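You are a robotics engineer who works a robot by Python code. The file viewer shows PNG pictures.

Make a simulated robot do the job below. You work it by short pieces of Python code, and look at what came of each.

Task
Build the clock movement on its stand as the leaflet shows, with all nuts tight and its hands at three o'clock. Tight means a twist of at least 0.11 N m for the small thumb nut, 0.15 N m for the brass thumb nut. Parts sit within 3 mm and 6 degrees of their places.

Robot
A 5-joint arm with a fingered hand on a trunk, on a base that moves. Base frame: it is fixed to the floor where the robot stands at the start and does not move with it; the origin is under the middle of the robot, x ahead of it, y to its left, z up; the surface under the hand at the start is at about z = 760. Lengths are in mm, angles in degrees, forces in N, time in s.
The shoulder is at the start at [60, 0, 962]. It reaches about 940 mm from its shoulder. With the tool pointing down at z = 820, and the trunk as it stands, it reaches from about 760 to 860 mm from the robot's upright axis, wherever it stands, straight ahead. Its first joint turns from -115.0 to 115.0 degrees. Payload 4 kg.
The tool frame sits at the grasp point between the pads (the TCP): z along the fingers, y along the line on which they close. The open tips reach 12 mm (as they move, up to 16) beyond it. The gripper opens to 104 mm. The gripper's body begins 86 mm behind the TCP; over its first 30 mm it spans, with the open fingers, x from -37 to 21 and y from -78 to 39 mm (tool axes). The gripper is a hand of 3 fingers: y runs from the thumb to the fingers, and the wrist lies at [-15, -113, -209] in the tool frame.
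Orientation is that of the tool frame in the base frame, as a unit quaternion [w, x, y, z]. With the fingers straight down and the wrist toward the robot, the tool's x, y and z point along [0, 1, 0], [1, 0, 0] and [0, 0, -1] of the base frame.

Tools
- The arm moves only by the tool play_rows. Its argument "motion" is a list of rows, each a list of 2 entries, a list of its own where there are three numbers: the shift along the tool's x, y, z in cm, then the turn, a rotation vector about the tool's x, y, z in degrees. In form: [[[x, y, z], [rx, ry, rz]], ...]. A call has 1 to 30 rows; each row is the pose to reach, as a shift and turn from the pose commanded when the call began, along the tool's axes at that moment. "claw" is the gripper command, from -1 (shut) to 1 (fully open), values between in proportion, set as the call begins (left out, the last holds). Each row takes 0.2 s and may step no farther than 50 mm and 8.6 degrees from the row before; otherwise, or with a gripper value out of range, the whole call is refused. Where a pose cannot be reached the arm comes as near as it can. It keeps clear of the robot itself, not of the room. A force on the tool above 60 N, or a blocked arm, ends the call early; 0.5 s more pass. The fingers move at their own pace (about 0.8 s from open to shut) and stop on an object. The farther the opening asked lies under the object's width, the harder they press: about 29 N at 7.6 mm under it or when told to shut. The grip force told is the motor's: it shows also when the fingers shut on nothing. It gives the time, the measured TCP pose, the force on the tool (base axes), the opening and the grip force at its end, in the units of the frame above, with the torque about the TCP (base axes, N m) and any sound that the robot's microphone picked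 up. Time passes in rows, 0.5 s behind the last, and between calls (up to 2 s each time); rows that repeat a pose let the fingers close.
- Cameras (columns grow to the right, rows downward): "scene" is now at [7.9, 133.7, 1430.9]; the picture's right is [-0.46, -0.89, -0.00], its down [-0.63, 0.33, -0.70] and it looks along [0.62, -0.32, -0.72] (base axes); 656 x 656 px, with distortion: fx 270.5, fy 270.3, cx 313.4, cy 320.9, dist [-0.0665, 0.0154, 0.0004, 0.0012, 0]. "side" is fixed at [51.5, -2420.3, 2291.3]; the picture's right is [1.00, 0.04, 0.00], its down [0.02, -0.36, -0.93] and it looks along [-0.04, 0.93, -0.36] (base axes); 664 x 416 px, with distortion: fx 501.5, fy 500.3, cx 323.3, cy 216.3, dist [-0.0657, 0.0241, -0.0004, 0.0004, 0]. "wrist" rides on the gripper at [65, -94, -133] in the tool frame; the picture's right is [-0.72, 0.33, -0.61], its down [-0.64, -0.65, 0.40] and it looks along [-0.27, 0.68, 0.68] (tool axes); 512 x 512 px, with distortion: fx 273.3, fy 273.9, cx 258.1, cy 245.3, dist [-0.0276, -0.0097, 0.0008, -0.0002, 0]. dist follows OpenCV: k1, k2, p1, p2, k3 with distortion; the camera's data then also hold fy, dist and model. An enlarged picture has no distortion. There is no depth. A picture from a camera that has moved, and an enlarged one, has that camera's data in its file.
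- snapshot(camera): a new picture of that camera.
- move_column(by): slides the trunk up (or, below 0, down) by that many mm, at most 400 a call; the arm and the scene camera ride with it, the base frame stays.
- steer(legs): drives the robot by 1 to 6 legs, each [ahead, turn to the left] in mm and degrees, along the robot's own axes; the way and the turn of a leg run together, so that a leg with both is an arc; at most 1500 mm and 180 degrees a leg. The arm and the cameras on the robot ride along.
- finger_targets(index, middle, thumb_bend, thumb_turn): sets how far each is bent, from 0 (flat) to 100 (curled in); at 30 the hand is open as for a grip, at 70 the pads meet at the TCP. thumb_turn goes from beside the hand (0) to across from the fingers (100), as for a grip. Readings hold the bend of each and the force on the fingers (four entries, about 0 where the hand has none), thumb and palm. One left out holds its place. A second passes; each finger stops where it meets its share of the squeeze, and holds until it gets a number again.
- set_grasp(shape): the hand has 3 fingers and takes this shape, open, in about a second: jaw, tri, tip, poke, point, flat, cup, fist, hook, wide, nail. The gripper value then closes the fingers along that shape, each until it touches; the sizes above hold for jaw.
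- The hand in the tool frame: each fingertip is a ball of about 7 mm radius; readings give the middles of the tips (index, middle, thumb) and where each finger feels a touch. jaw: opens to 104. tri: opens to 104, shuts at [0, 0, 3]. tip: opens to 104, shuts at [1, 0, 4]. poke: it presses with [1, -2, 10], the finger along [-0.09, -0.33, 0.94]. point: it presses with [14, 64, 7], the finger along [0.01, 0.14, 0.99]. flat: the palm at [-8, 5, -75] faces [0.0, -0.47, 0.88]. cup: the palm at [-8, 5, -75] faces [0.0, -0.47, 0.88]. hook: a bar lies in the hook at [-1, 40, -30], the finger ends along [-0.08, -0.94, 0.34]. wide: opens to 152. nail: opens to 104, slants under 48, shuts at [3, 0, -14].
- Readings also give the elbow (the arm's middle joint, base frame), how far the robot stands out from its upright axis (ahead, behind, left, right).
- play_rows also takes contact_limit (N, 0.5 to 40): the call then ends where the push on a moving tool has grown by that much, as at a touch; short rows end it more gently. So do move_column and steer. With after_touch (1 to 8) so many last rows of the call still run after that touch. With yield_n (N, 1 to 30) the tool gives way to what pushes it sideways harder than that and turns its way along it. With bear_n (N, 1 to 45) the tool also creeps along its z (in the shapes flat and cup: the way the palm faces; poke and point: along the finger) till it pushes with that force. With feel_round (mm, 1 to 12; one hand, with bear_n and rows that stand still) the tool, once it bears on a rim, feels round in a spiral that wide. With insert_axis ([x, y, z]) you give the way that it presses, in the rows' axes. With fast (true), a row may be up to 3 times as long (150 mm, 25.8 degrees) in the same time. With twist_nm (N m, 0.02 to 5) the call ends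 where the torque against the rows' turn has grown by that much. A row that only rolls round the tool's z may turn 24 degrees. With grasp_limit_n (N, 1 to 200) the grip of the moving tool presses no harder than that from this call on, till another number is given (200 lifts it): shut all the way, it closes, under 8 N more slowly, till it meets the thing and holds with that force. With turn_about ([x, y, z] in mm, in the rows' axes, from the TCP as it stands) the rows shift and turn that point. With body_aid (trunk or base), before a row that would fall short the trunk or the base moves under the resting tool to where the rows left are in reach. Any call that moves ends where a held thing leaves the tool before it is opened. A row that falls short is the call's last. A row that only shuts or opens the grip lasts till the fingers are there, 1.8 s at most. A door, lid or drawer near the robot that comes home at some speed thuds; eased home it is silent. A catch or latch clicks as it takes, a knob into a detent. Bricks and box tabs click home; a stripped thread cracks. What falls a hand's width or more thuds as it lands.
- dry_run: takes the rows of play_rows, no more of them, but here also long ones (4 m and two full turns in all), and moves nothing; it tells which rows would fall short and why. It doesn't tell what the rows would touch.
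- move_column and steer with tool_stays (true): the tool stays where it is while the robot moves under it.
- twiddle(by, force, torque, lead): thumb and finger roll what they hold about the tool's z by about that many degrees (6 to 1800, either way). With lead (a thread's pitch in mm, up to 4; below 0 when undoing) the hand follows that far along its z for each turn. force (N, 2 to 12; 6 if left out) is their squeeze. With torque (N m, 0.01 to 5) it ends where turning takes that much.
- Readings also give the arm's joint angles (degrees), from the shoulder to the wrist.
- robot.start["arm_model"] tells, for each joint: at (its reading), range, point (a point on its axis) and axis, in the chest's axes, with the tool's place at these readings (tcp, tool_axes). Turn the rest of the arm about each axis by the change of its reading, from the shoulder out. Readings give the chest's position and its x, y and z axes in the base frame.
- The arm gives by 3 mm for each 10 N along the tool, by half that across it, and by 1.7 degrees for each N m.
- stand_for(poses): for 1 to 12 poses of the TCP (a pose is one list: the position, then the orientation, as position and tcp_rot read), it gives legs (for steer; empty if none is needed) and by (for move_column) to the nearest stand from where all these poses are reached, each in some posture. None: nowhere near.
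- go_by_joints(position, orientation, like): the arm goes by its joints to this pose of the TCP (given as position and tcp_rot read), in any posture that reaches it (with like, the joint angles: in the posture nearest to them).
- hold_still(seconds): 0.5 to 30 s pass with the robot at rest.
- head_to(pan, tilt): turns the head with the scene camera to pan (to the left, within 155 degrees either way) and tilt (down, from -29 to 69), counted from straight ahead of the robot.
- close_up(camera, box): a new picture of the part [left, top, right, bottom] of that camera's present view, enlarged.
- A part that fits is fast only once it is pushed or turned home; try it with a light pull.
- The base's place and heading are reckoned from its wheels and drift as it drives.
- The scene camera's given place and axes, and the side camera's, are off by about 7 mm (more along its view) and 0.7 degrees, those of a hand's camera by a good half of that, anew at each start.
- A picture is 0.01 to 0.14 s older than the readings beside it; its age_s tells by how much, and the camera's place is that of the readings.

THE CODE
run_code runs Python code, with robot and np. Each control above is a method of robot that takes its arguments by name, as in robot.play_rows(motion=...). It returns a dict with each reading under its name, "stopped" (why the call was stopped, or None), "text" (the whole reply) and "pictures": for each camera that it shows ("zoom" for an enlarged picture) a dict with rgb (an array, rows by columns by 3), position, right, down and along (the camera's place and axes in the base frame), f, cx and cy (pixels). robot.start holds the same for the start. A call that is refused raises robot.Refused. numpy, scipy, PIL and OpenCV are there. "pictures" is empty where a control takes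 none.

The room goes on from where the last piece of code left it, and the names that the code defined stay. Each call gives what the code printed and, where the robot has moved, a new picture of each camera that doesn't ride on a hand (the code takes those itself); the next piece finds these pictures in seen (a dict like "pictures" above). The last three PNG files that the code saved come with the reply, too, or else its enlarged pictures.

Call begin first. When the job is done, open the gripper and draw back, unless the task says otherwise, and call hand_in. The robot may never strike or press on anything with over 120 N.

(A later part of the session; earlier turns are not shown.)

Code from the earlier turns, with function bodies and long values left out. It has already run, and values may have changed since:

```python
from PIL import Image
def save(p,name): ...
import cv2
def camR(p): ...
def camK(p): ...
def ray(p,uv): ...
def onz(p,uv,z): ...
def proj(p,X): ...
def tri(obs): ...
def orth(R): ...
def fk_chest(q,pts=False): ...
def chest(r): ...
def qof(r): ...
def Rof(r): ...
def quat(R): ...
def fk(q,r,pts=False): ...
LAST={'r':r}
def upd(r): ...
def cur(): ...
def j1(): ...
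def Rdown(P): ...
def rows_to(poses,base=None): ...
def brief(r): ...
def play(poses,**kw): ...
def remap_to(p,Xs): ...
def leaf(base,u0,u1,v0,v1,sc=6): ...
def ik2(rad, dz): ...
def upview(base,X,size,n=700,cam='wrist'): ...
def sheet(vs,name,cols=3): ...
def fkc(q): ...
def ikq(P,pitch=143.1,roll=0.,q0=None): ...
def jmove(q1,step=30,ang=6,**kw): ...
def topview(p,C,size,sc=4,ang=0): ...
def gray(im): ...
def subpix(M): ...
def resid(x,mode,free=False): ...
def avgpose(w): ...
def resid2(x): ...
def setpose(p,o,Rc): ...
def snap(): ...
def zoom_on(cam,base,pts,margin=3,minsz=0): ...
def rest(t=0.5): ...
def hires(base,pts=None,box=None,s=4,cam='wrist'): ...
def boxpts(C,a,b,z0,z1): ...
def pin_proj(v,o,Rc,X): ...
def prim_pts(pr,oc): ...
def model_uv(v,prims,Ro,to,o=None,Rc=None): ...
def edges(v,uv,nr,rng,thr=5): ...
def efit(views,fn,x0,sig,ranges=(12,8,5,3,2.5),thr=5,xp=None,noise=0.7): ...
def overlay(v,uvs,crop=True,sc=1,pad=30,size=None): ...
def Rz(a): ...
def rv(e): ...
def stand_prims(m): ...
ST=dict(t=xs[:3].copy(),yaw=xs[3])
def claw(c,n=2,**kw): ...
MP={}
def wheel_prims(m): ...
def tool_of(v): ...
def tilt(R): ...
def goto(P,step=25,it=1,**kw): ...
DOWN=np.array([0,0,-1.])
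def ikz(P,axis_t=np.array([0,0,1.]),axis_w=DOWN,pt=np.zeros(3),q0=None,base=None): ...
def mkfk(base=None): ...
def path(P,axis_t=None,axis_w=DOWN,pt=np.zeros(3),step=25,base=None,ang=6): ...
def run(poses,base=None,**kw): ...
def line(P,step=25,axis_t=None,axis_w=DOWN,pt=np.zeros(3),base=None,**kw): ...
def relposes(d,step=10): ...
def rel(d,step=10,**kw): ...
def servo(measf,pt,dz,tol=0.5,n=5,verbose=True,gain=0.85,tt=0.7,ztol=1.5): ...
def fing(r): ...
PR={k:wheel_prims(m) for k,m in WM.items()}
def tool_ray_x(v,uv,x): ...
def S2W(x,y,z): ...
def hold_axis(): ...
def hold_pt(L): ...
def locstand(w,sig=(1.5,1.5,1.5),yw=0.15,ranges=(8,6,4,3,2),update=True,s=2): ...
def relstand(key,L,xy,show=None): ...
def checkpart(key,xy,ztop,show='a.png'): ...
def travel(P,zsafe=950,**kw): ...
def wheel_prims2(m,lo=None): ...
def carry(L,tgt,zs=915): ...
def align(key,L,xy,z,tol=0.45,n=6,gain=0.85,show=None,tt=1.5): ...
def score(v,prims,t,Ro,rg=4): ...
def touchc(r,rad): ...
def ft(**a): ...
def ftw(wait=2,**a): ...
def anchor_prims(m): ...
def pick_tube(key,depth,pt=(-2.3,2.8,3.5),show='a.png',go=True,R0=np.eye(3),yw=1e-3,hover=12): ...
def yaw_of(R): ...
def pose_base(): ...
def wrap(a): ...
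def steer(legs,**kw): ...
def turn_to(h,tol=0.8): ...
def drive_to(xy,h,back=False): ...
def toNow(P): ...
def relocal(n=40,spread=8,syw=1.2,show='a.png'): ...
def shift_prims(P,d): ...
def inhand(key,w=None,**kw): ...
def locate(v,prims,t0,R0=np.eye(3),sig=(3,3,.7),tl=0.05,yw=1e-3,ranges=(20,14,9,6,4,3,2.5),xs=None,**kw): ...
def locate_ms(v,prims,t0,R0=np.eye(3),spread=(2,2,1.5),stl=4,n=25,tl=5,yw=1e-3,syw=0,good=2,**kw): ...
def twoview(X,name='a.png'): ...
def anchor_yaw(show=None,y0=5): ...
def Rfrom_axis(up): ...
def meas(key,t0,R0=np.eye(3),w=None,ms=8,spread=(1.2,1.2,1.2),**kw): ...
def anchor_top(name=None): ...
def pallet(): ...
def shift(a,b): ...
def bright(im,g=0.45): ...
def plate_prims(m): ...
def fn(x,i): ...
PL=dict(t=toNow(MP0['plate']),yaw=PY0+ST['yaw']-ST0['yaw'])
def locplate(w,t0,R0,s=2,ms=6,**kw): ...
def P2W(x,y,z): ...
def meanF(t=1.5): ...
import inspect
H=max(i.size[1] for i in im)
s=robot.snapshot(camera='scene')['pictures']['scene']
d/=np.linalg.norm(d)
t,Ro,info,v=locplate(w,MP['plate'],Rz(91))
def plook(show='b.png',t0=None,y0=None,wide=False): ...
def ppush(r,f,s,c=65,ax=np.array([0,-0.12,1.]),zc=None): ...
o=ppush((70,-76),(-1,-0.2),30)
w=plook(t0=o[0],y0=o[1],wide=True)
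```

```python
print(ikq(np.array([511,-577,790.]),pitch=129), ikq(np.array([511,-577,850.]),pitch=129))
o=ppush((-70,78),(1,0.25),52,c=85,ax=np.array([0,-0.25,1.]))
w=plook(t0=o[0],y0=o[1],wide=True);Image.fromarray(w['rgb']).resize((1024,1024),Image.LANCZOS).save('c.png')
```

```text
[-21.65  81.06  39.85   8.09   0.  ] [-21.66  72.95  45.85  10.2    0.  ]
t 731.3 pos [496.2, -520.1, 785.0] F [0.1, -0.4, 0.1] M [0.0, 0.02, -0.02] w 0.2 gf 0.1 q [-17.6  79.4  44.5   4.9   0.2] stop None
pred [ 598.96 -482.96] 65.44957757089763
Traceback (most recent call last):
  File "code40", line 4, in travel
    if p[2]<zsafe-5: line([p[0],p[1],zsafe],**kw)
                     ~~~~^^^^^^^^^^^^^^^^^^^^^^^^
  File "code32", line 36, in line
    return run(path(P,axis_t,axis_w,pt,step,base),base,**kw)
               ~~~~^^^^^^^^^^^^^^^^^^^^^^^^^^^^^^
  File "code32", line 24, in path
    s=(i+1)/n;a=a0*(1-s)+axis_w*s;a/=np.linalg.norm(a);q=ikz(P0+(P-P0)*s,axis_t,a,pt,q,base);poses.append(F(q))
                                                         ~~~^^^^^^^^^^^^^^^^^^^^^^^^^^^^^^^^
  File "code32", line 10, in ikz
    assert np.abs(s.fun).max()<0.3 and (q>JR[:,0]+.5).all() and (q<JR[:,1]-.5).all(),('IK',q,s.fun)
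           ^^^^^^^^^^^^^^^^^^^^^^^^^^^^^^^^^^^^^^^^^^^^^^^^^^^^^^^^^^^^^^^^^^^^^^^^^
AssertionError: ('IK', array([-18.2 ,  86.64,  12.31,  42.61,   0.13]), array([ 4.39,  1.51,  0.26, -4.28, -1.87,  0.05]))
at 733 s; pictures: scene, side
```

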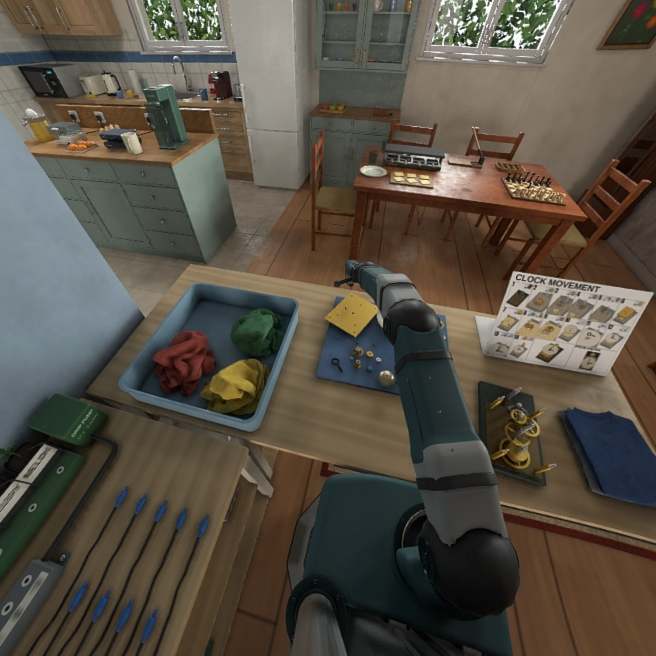

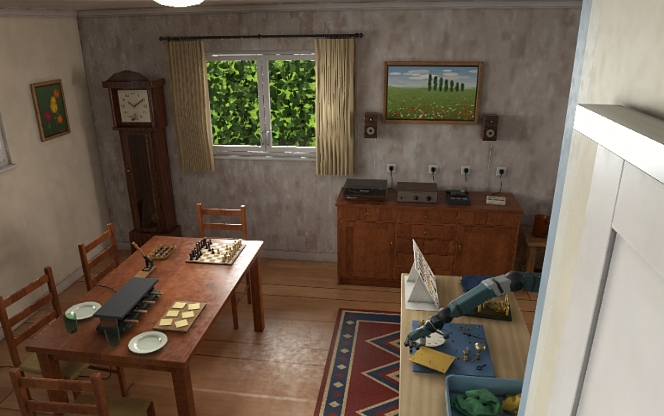

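```python
def plook(show='b.png',t0=None,y0=None,wide=False):
    t0=PL['t'] if t0 is None else t0;y0=PL['yaw'] if y0 is None else y0
    d=t0[:2]-j1()[:2];d/=np.linalg.norm(d)
    assert cur()[0][2]>830
    line([*(t0[:2]-60*d),930])
    w=snap()
    kw=dict(spread=(6,6,.3),syw=4,yw=8,sig=(15,15,.7),ranges=(30,20,12,7,4,2),good=0.75) if wide else dict(good=0.8)
    t,Ro,info,v=locplate(w,t0,Rz(y0),ms=40 if wide else 6,**kw);print('plate',t,yaw_of(Ro),info['inl'],info['med'],info['score']);PL.update(t=t,yaw=yaw_of(Ro))
    if show: Image.fromarray(overlay(v,info['uv'],size=800)).save(show)
    return w
w=plook(t0=o[0],y0=o[1],wide=True);Image.fromarray(w['rgb']).resize((1024,1024),Image.LANCZOS).save('c.png')
```

```text
plate [ 600.94 -485.96  785.89] 65.66540833327544 0.88 0.13 0.86
at 735 s; pictures: scene, side, b.png, c.png
```

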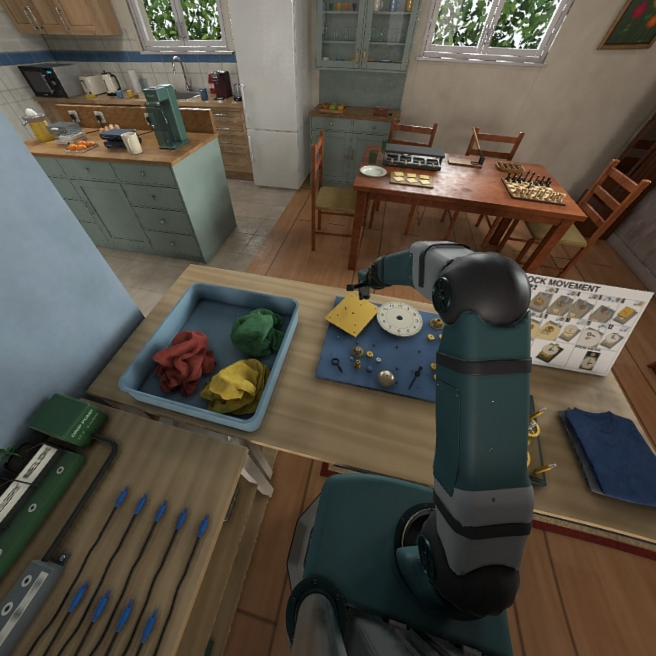

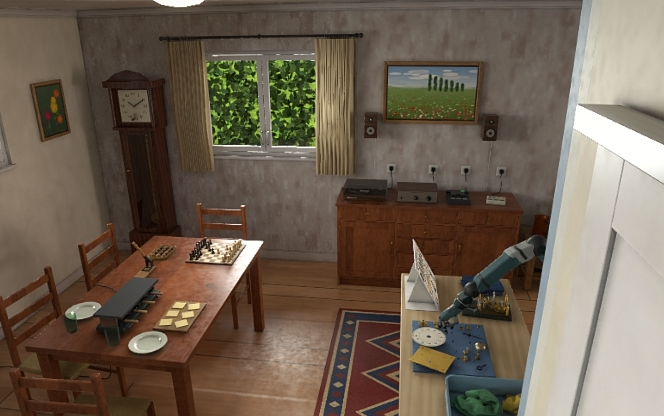

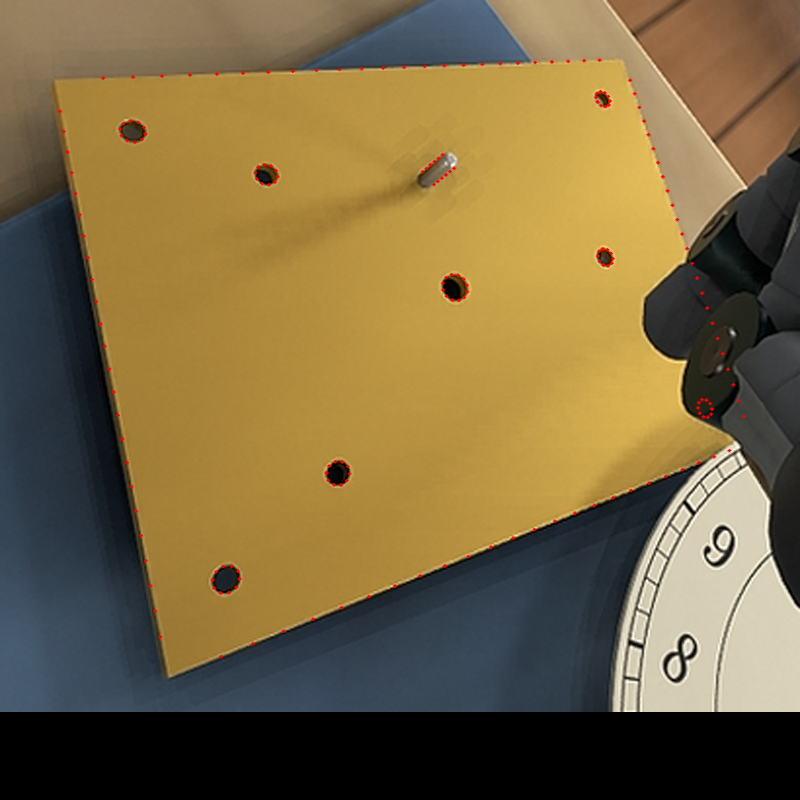

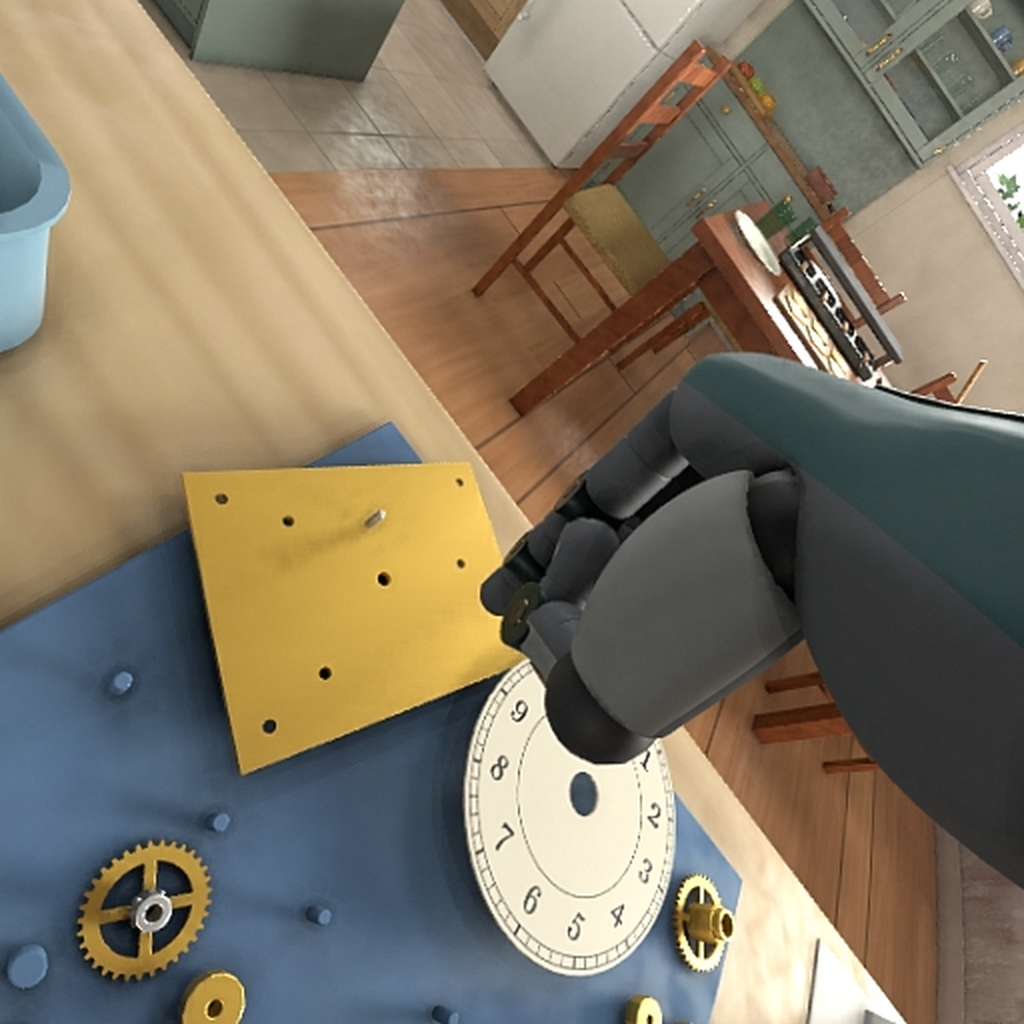

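```python
for uv in [(122,682),(219,820),(320,913),(446,1014),(28,962)]: print(onz(w,np.array(uv)/2,781))
print(onz(w,np.array((152,910))/2,787))
o=ppush((70,-72),(-1,-0.3),44,c=85)
w=plook(t0=o[0],y0=o[1],wide=True,show=None)
o=ppush((-70,78),(1,0.25),44,c=85,ax=np.array([0,-0.25,1.]))
w=plook(t0=o[0],y0=o[1],wide=True);Image.fromarray(w['rgb']).resize((1024,1024),Image.LANCZOS).save('c.png')
```

```text
[ 723.07 -519.5   781.  ]
[ 726.9  -450.92  781.  ]
[ 720.81 -391.79  781.  ]
[ 709.97 -313.86  781.  ]
[ 795.35 -460.57  781.  ]
[ 760.93 -445.08  787.  ]
t 741.4 pos [700.4, -488.9, 785.6] F [2.1, 1.5, 1.2] M [0.01, -0.01, 0.0] w 0.2 gf 0.2 q [-20.5  51.6 102.6 -18.    0.6] stop None
pred [ 596.02 -504.94] 51.51517215397878
plate [ 594.75 -501.54  785.8 ] 48.37721164739735 0.93 0.16 0.87
t 751.4 pos [497.7, -460.5, 786.2] F [-0.5, 0.4, -1.2] M [0.01, 0.02, 0.02] w 0.2 gf 0.1 q [-13.7  74.6  54.4  -0.6   0. ] stop None
pred [ 605.37 -486.06] 34.3291718513615
plate [ 605.84 -490.67  785.15] 31.12418056127784 0.93 0.14 0.88
at 755 s; pictures: scene, side, b.png, c.png
```

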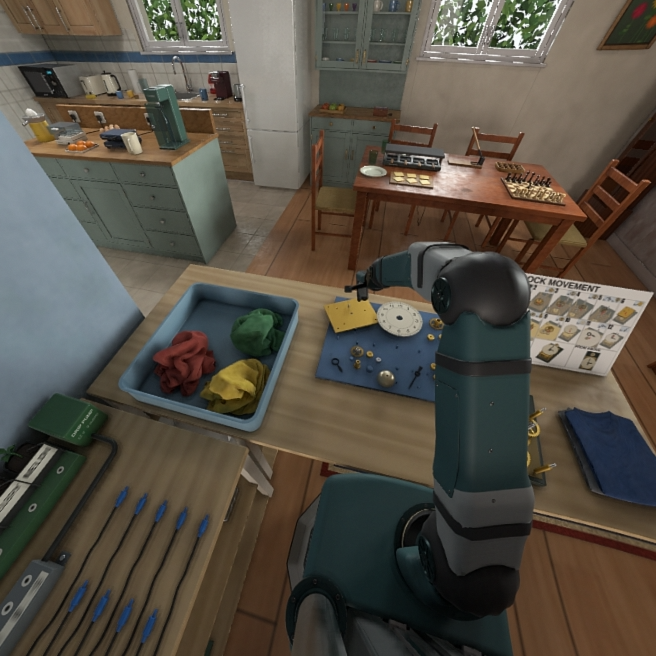

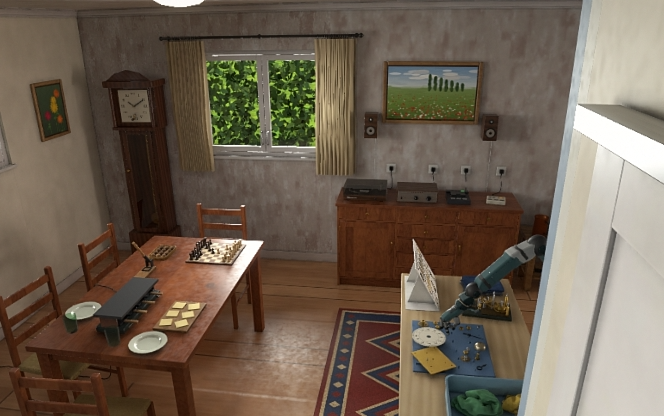

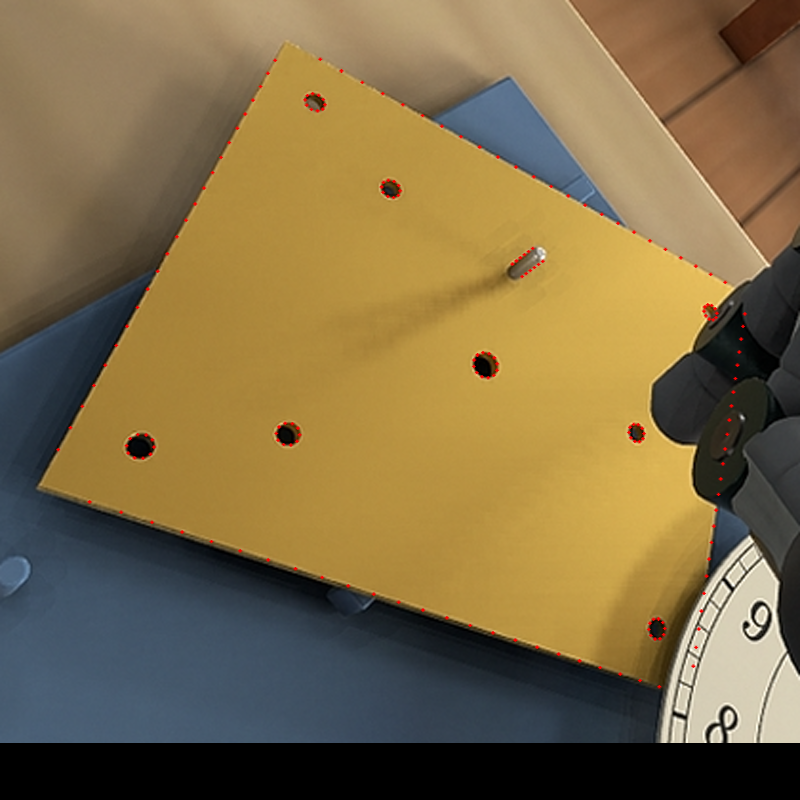

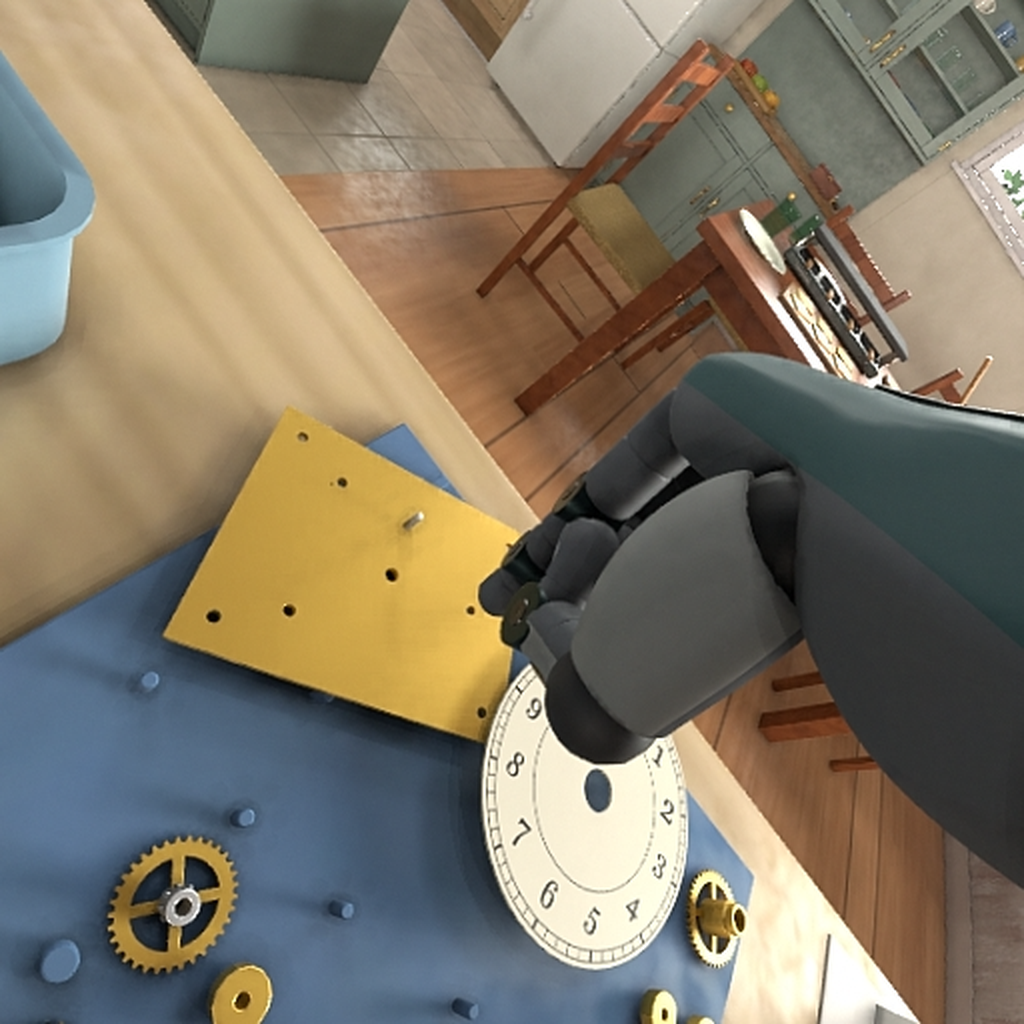

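```python
v=hires(w,[PL['t']+Rz(PL['yaw'])@[a,b,0] for a in(-90,90) for b in(-50,50)],s=4)
im,fn=topview(v,[*PL['t'][:2],PL['t'][2]-4],220,sc=6)
Image.fromarray(im).save('a.png');fnR=fn
v2=hires(w,[[589+a,-310+b,792] for a in(-88,88) for b in(-88,88)],s=2)
im,fn=topview(v2,[589,-310,792.5],220,sc=4)
Image.fromarray(im).save('b.png')
```

```text
at 755 s; pictures: a.png, b.png
```

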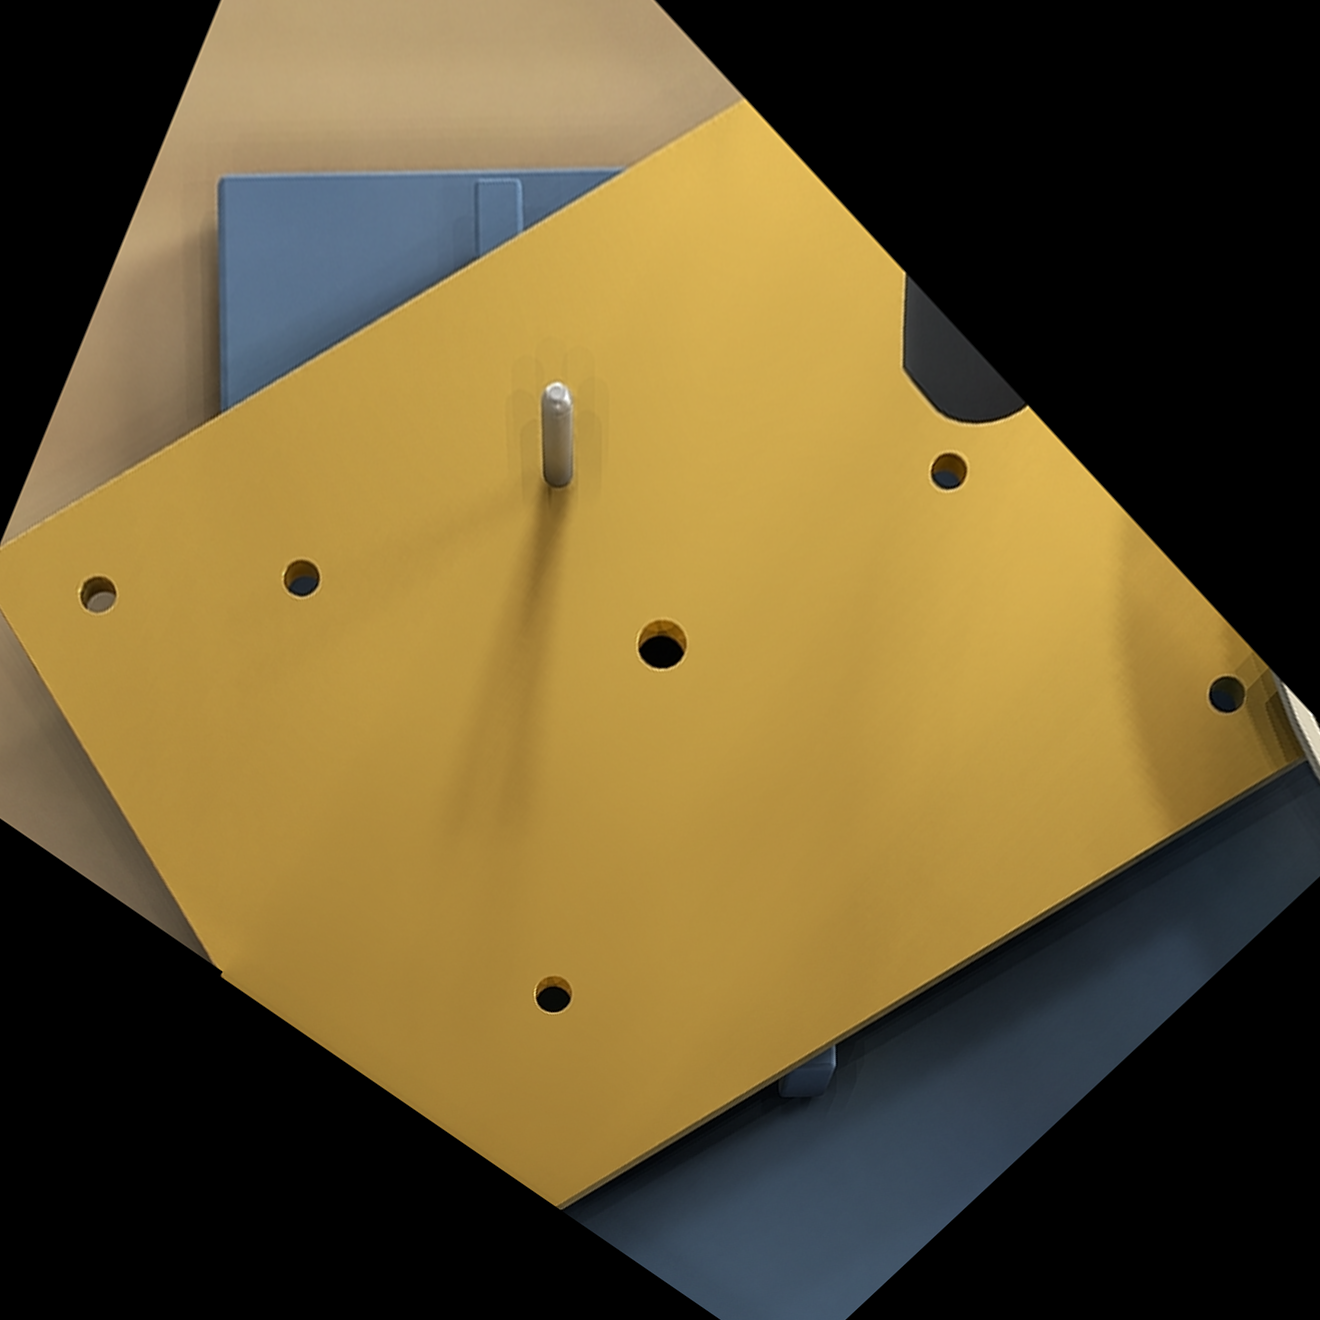

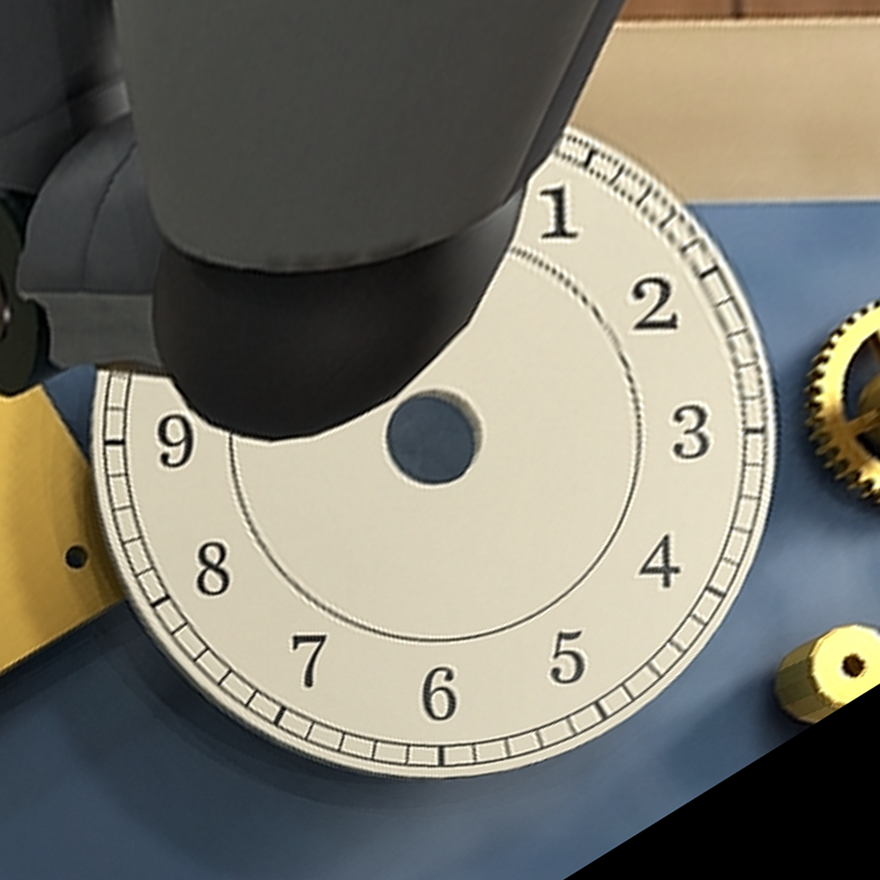

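```python
def plan_push(tgt,ytgt,c=72,frac=1.):
    d=(np.array(tgt)-PL['t'][:2]);dy=np.radians(ytgt-PL['yaw']);L=np.linalg.norm(d)
    f=Rz(-(PL['yaw']+ytgt)/2)[:2,:2]@d/L;tq=c*c*dy/L;ry=(76*f[1]-tq)/f[0]
    rc=np.array([76,ry]);s=L*np.linalg.norm(f+tq/c**2*np.array([-rc[1],rc[0]]))
    print('plan',ry,f,s);return (70,ry),f,s*frac
a=plan_push((585,-506),19.8,frac=.5);o=ppush(*a,c=72)
w=plook(t0=o[0],y0=o[1],wide=True);plan_push((585,-506),19.8)
```

```text
plan -25.725037579601608 [-0.98 -0.19] 36.40872759335716
t 760.8 pos [674.5, -486.9, 784.7] F [2.8, 0.8, 1.1] M [0.01, 0.0, 0.0] w 0.2 gf 0.1 q [-19.6  54.   97.2 -15.3   0.7] stop None
pred [ 595.38 -499.2 ] 25.214624120103704
plate [ 592.22 -496.77  785.67] 24.25512768829086 0.89 0.11 0.86
plan 4.076222398265189 [-0.87 -0.5 ] 15.329176152436668
at 764 s; pictures: scene, side, b.png
```

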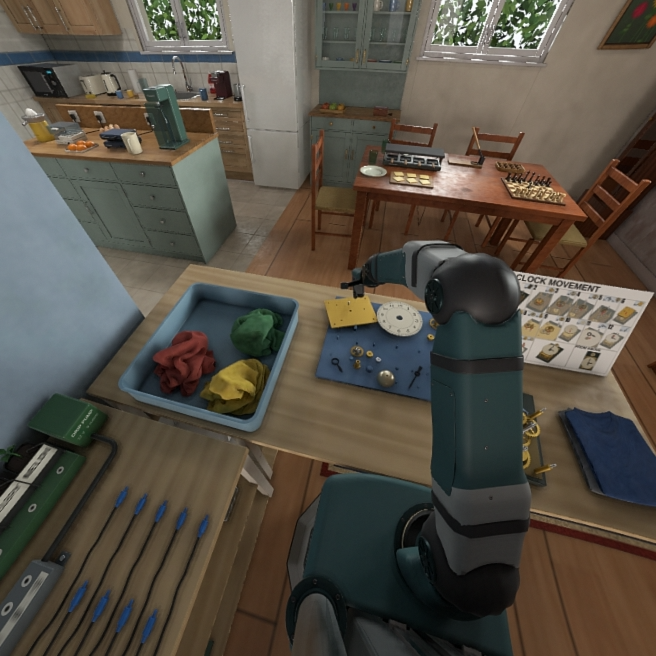

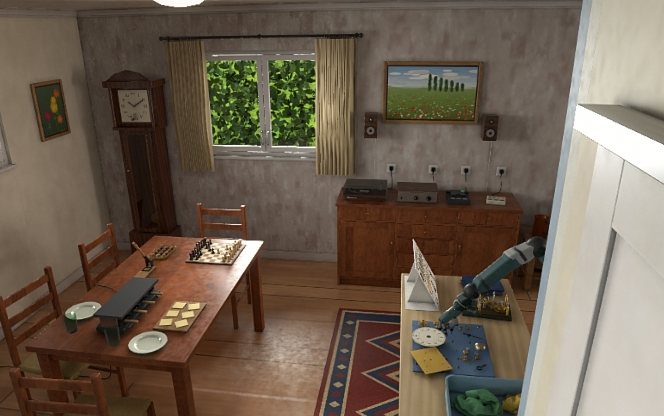

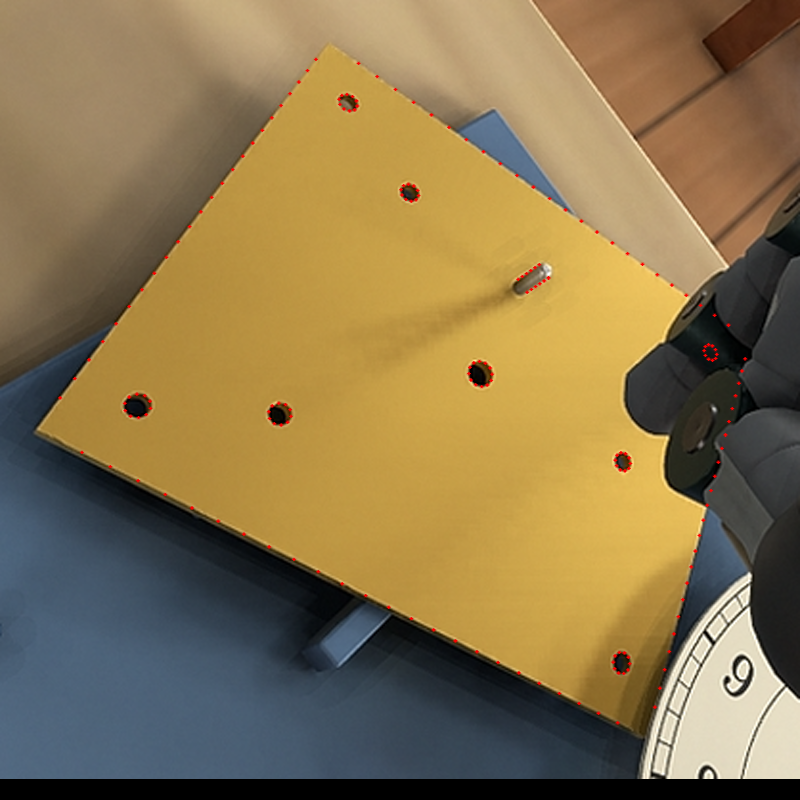

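```python
o=ppush((70,-20),(-0.9,-0.38),12.5,c=72)
w=plook(t0=o[0],y0=o[1],wide=True)
d=PL['t'][:2]-j1()[:2];print(np.linalg.norm(d),np.degrees(np.arctan2(d[1],d[0]))+180, cur()[1])
upd(robot.set_grasp(shape='wide'));print(LAST['r']['fingertips'],LAST['r']['bend'])
for c in (1,.95,.9,.85,.8):
    r=claw(c,n=3,grasp_limit_n=200);print(c,r['fingertips'],r['bend'],r['grip_width'])
r=claw(1,n=3)
```

```text
t 768.9 pos [663.5, -493.5, 785.6] F [2.8, 1.0, 1.8] M [-0.01, 0.01, 0.01] w 0.2 gf 0.1 q [-19.9  55.   94.1 -12.9   0.4] stop None
pred [ 586.32 -502.69] 19.820770373938895
plate [ 585.99 -501.36  784.18] 18.784862498685488 0.92 0.12 0.87
721.691771531929 19.448968592973273 [[ 0.31 -0.95 -0.  ]
 [-0.95 -0.31  0.  ]
 [-0.    0.   -1.  ]]
[[3.9, 79.8, -12.2], [-11.2, 80.8, -12.1], [2.3, -80.4, -10.9]] [16.0, 17.0, 3.0, 100.0]
1 [[5.8, 82.0, -15.2], [-11.5, 83.4, -12.8], [0.1, -83.2, -14.9]] [14.0, 16.0, 0.0, 100.0] 152.0
0.95 [[6.8, 80.8, -12.2], [-11.6, 82.0, -12.3], [0.1, -80.9, -12.5]] [16.0, 17.0, 0.0, 100.0] 146.8
0.9 [[7.0, 79.7, -11.6], [-11.1, 79.2, -9.8], [0.4, -79.3, -10.6]] [17.0, 18.0, 0.0, 100.0] 144.3
0.85 [[5.7, 73.8, -8.4], [-11.6, 77.2, -8.3], [-0.3, -74.4, -6.9]] [21.0, 20.0, 0.0, 100.0] 140.9
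0.8 [[5.9, 75.4, -7.9], [-11.5, 74.4, -7.2], [0.3, -75.4, -7.9]] [21.0, 21.0, 0.0, 100.0] 136.6
at 779 s; pictures: scene, side, b.png
```

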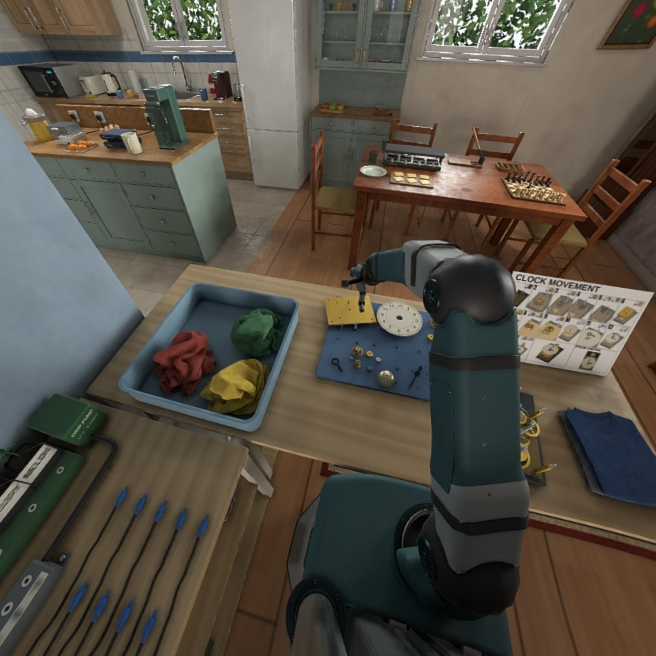

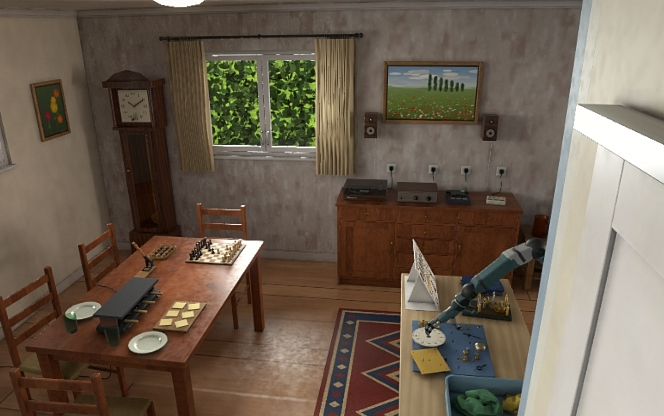

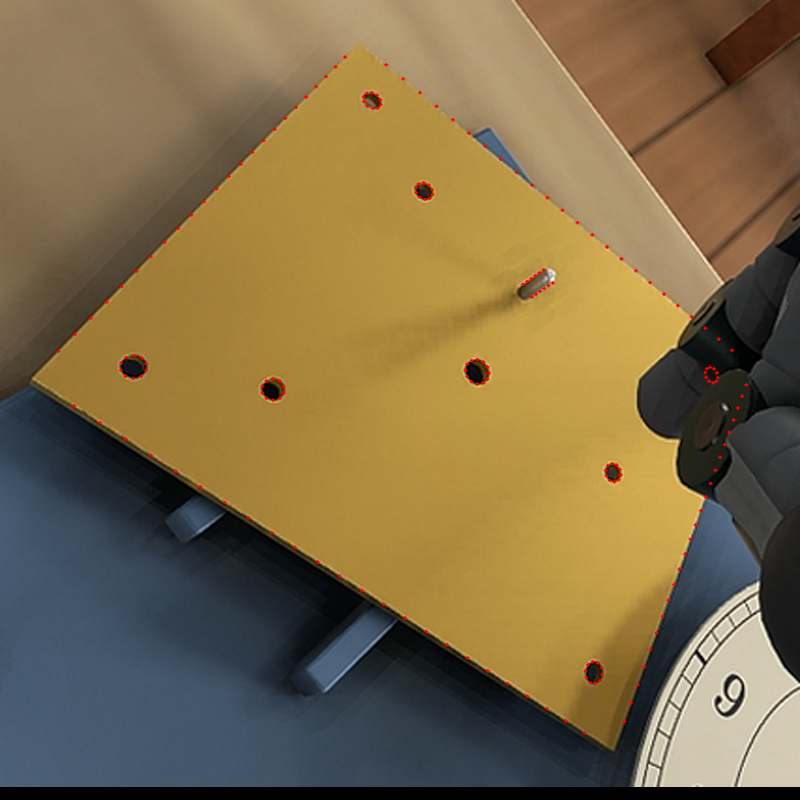

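```python
PG=np.array([-1.3,0,-8.5])
line([*PL['t'][:2],PL['t'][2]+50],pt=PG)
line([*PL['t'][:2],PL['t'][2]+14],pt=PG,step=8,contact_limit=3);brief(LAST['r'])
w=snap();Image.fromarray(w['rgb']).resize((1024,1024),Image.LANCZOS).save('b.png')
sd=robot.snapshot(camera='side')['pictures']['side'];u=proj(sd,cur()[0]);print(u)
z=robot.close_up(camera='side',box=[int(u[0]-45),int(u[1]-40),int(u[0]+45),int(u[1]+17)])['pictures']['zoom'];Image.fromarray(z['rgb']).resize((1328,832),Image.LANCZOS).save('a.png')
t,Ro,info,v=locplate(w,PL['t'],Rz(PL['yaw']),good=.5);print('plate',t,yaw_of(Ro),info['inl'],info['med'],info['score']);p,R=cur();print(R.T@(t-p))
Image.fromarray(overlay(v,info['uv'],size=900)).save('c.png')
```

```text
t 781.9 pos [584.4, -502.8, 791.1] F [0.2, 0.0, 0.1] M [-0.01, 0.0, -0.05] w 151.5 gf 0.1 q [-18.4  65.5  66.   11.4   0.1] stop None
[455.53 369.76]
plate [ 585.54 -501.61  784.99] 18.84598990255828 0.79 0.14 0.76
[-0.78 -1.46  6.1 ]
at 782 s; pictures: scene, side, b.png, a.png, c.png
```

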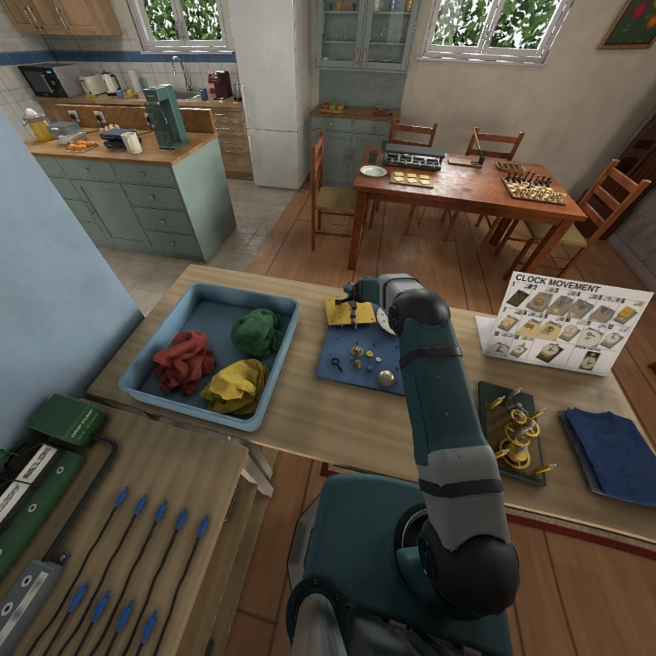

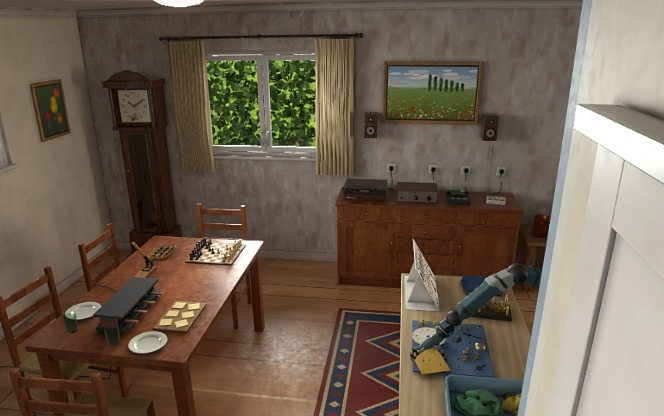

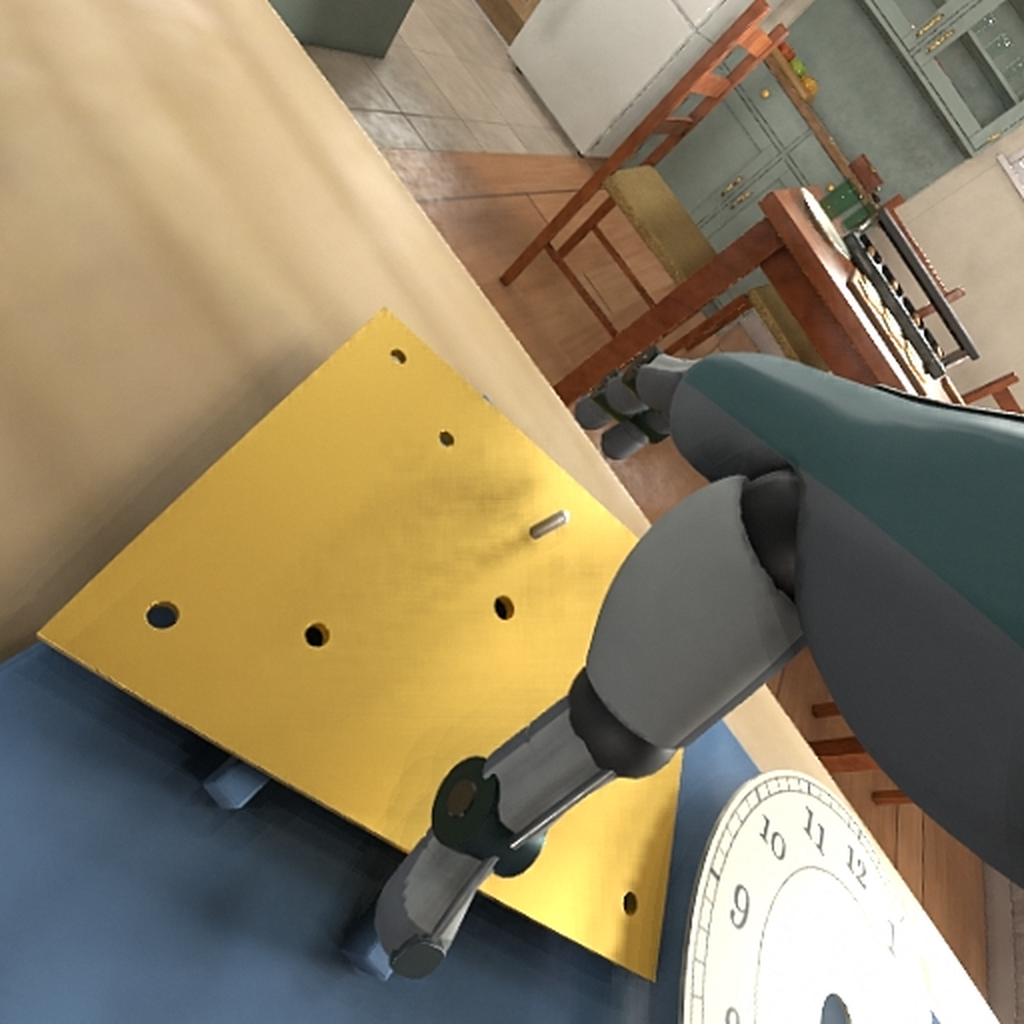

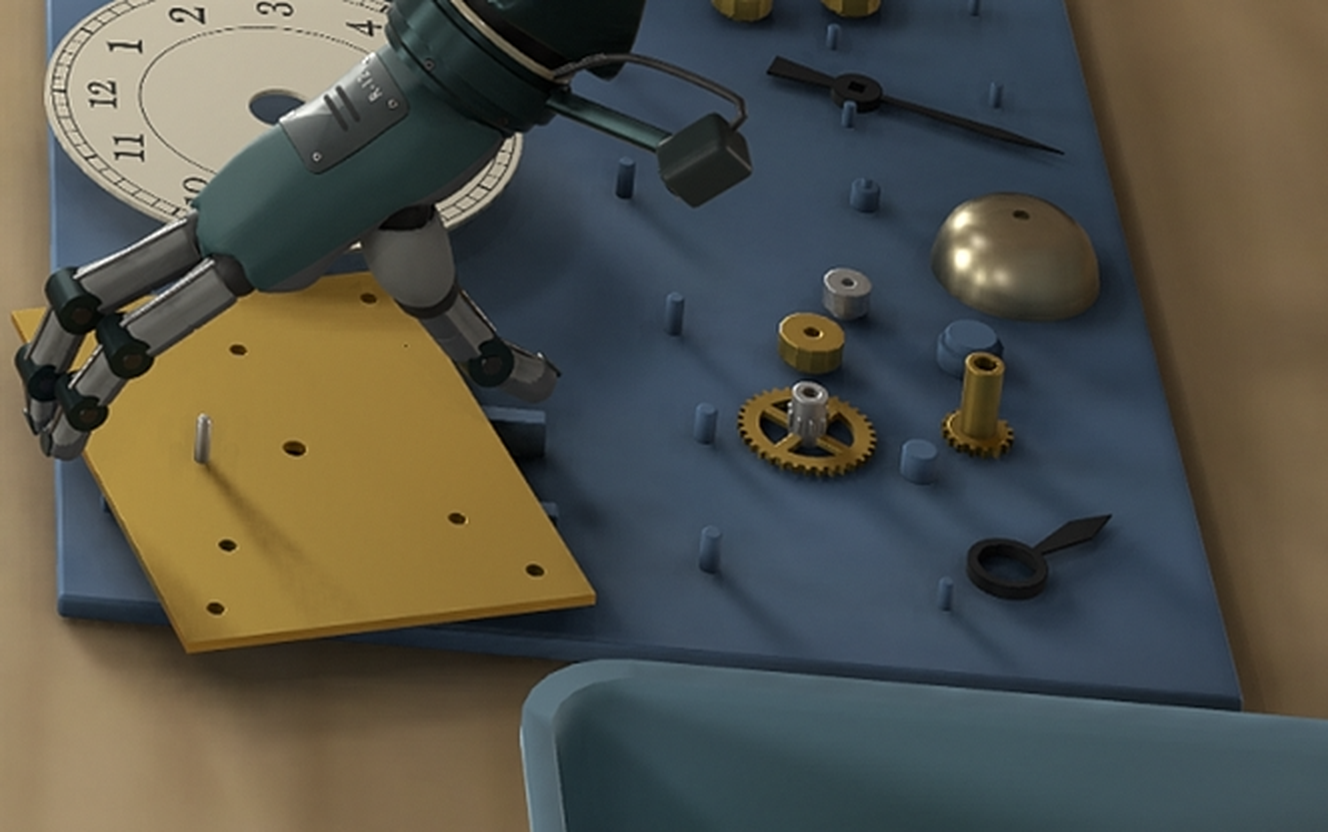

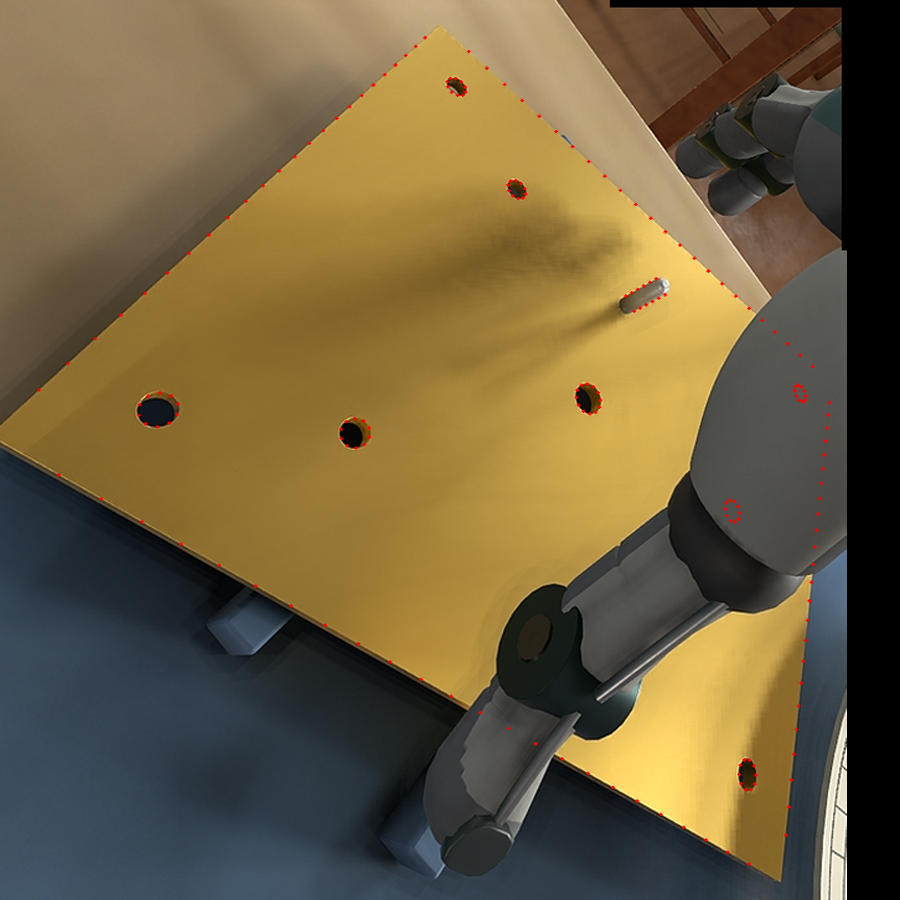

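```python
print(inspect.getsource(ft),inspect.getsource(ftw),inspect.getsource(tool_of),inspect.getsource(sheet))
line([700,-420,900])
def yzview(p,x0,y0=-110,y1=130,z0=-110,z1=30,sc=3):
    pp,R=cur();ys=np.arange(y0,y1,1/sc);zs=np.arange(z0,z1,1/sc);Y,Z=np.meshgrid(ys,zs)
    X=pp+np.stack([np.full_like(Y,x0),Y,Z],-1)@R.T
    im=remap_to(p,X).copy()
    for y in range(y0,y1,10): cv2.line(im,(int((y-y0)*sc),0),(int((y-y0)*sc),6 if y%50 else 16),(255,0,0),1)
    for z in range(z0,z1,10): cv2.line(im,(0,int((z-z0)*sc)),(6 if z%50 else 16,int((z-z0)*sc)),(255,0,0),1)
    for t in LAST['r']['fingertips']: cv2.circle(im,(int((t[1]-y0)*sc),int((t[2]-z0)*sc)),2,(255,0,0),-1)
    return im
ims=[];HG=[]
for b,tb in ((None,None),(0,0),(10,10),(20,20),(30,30),(40,45)):
    if b is not None: ftw(b,b,tb,100)
    r=rest() if False else LAST['r'];print(b,tb,r['bend'],r['fingertips'])
    w=snap();HG.append((b,tb,w,r));ims.append(yzview(w,7))
H=np.vstack([np.hstack(ims[i:i+2]) for i in (0,2,4)]);Image.fromarray(H).save('a.png')
```

```text
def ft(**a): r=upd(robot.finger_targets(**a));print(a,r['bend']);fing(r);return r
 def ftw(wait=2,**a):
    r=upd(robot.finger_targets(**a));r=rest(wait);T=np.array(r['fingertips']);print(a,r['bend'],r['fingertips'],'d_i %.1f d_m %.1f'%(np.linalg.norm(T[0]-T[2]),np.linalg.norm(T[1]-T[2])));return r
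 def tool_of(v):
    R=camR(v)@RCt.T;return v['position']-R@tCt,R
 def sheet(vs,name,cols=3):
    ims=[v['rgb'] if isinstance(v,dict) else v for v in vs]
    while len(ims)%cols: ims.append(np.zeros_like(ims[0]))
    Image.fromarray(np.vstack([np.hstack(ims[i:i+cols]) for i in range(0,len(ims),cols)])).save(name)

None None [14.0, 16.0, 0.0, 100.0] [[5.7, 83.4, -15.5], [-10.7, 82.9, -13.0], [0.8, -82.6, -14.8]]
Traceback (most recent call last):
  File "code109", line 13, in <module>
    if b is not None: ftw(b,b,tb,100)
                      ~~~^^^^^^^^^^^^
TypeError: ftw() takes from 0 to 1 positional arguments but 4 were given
at 784 s; pictures: scene, side
```

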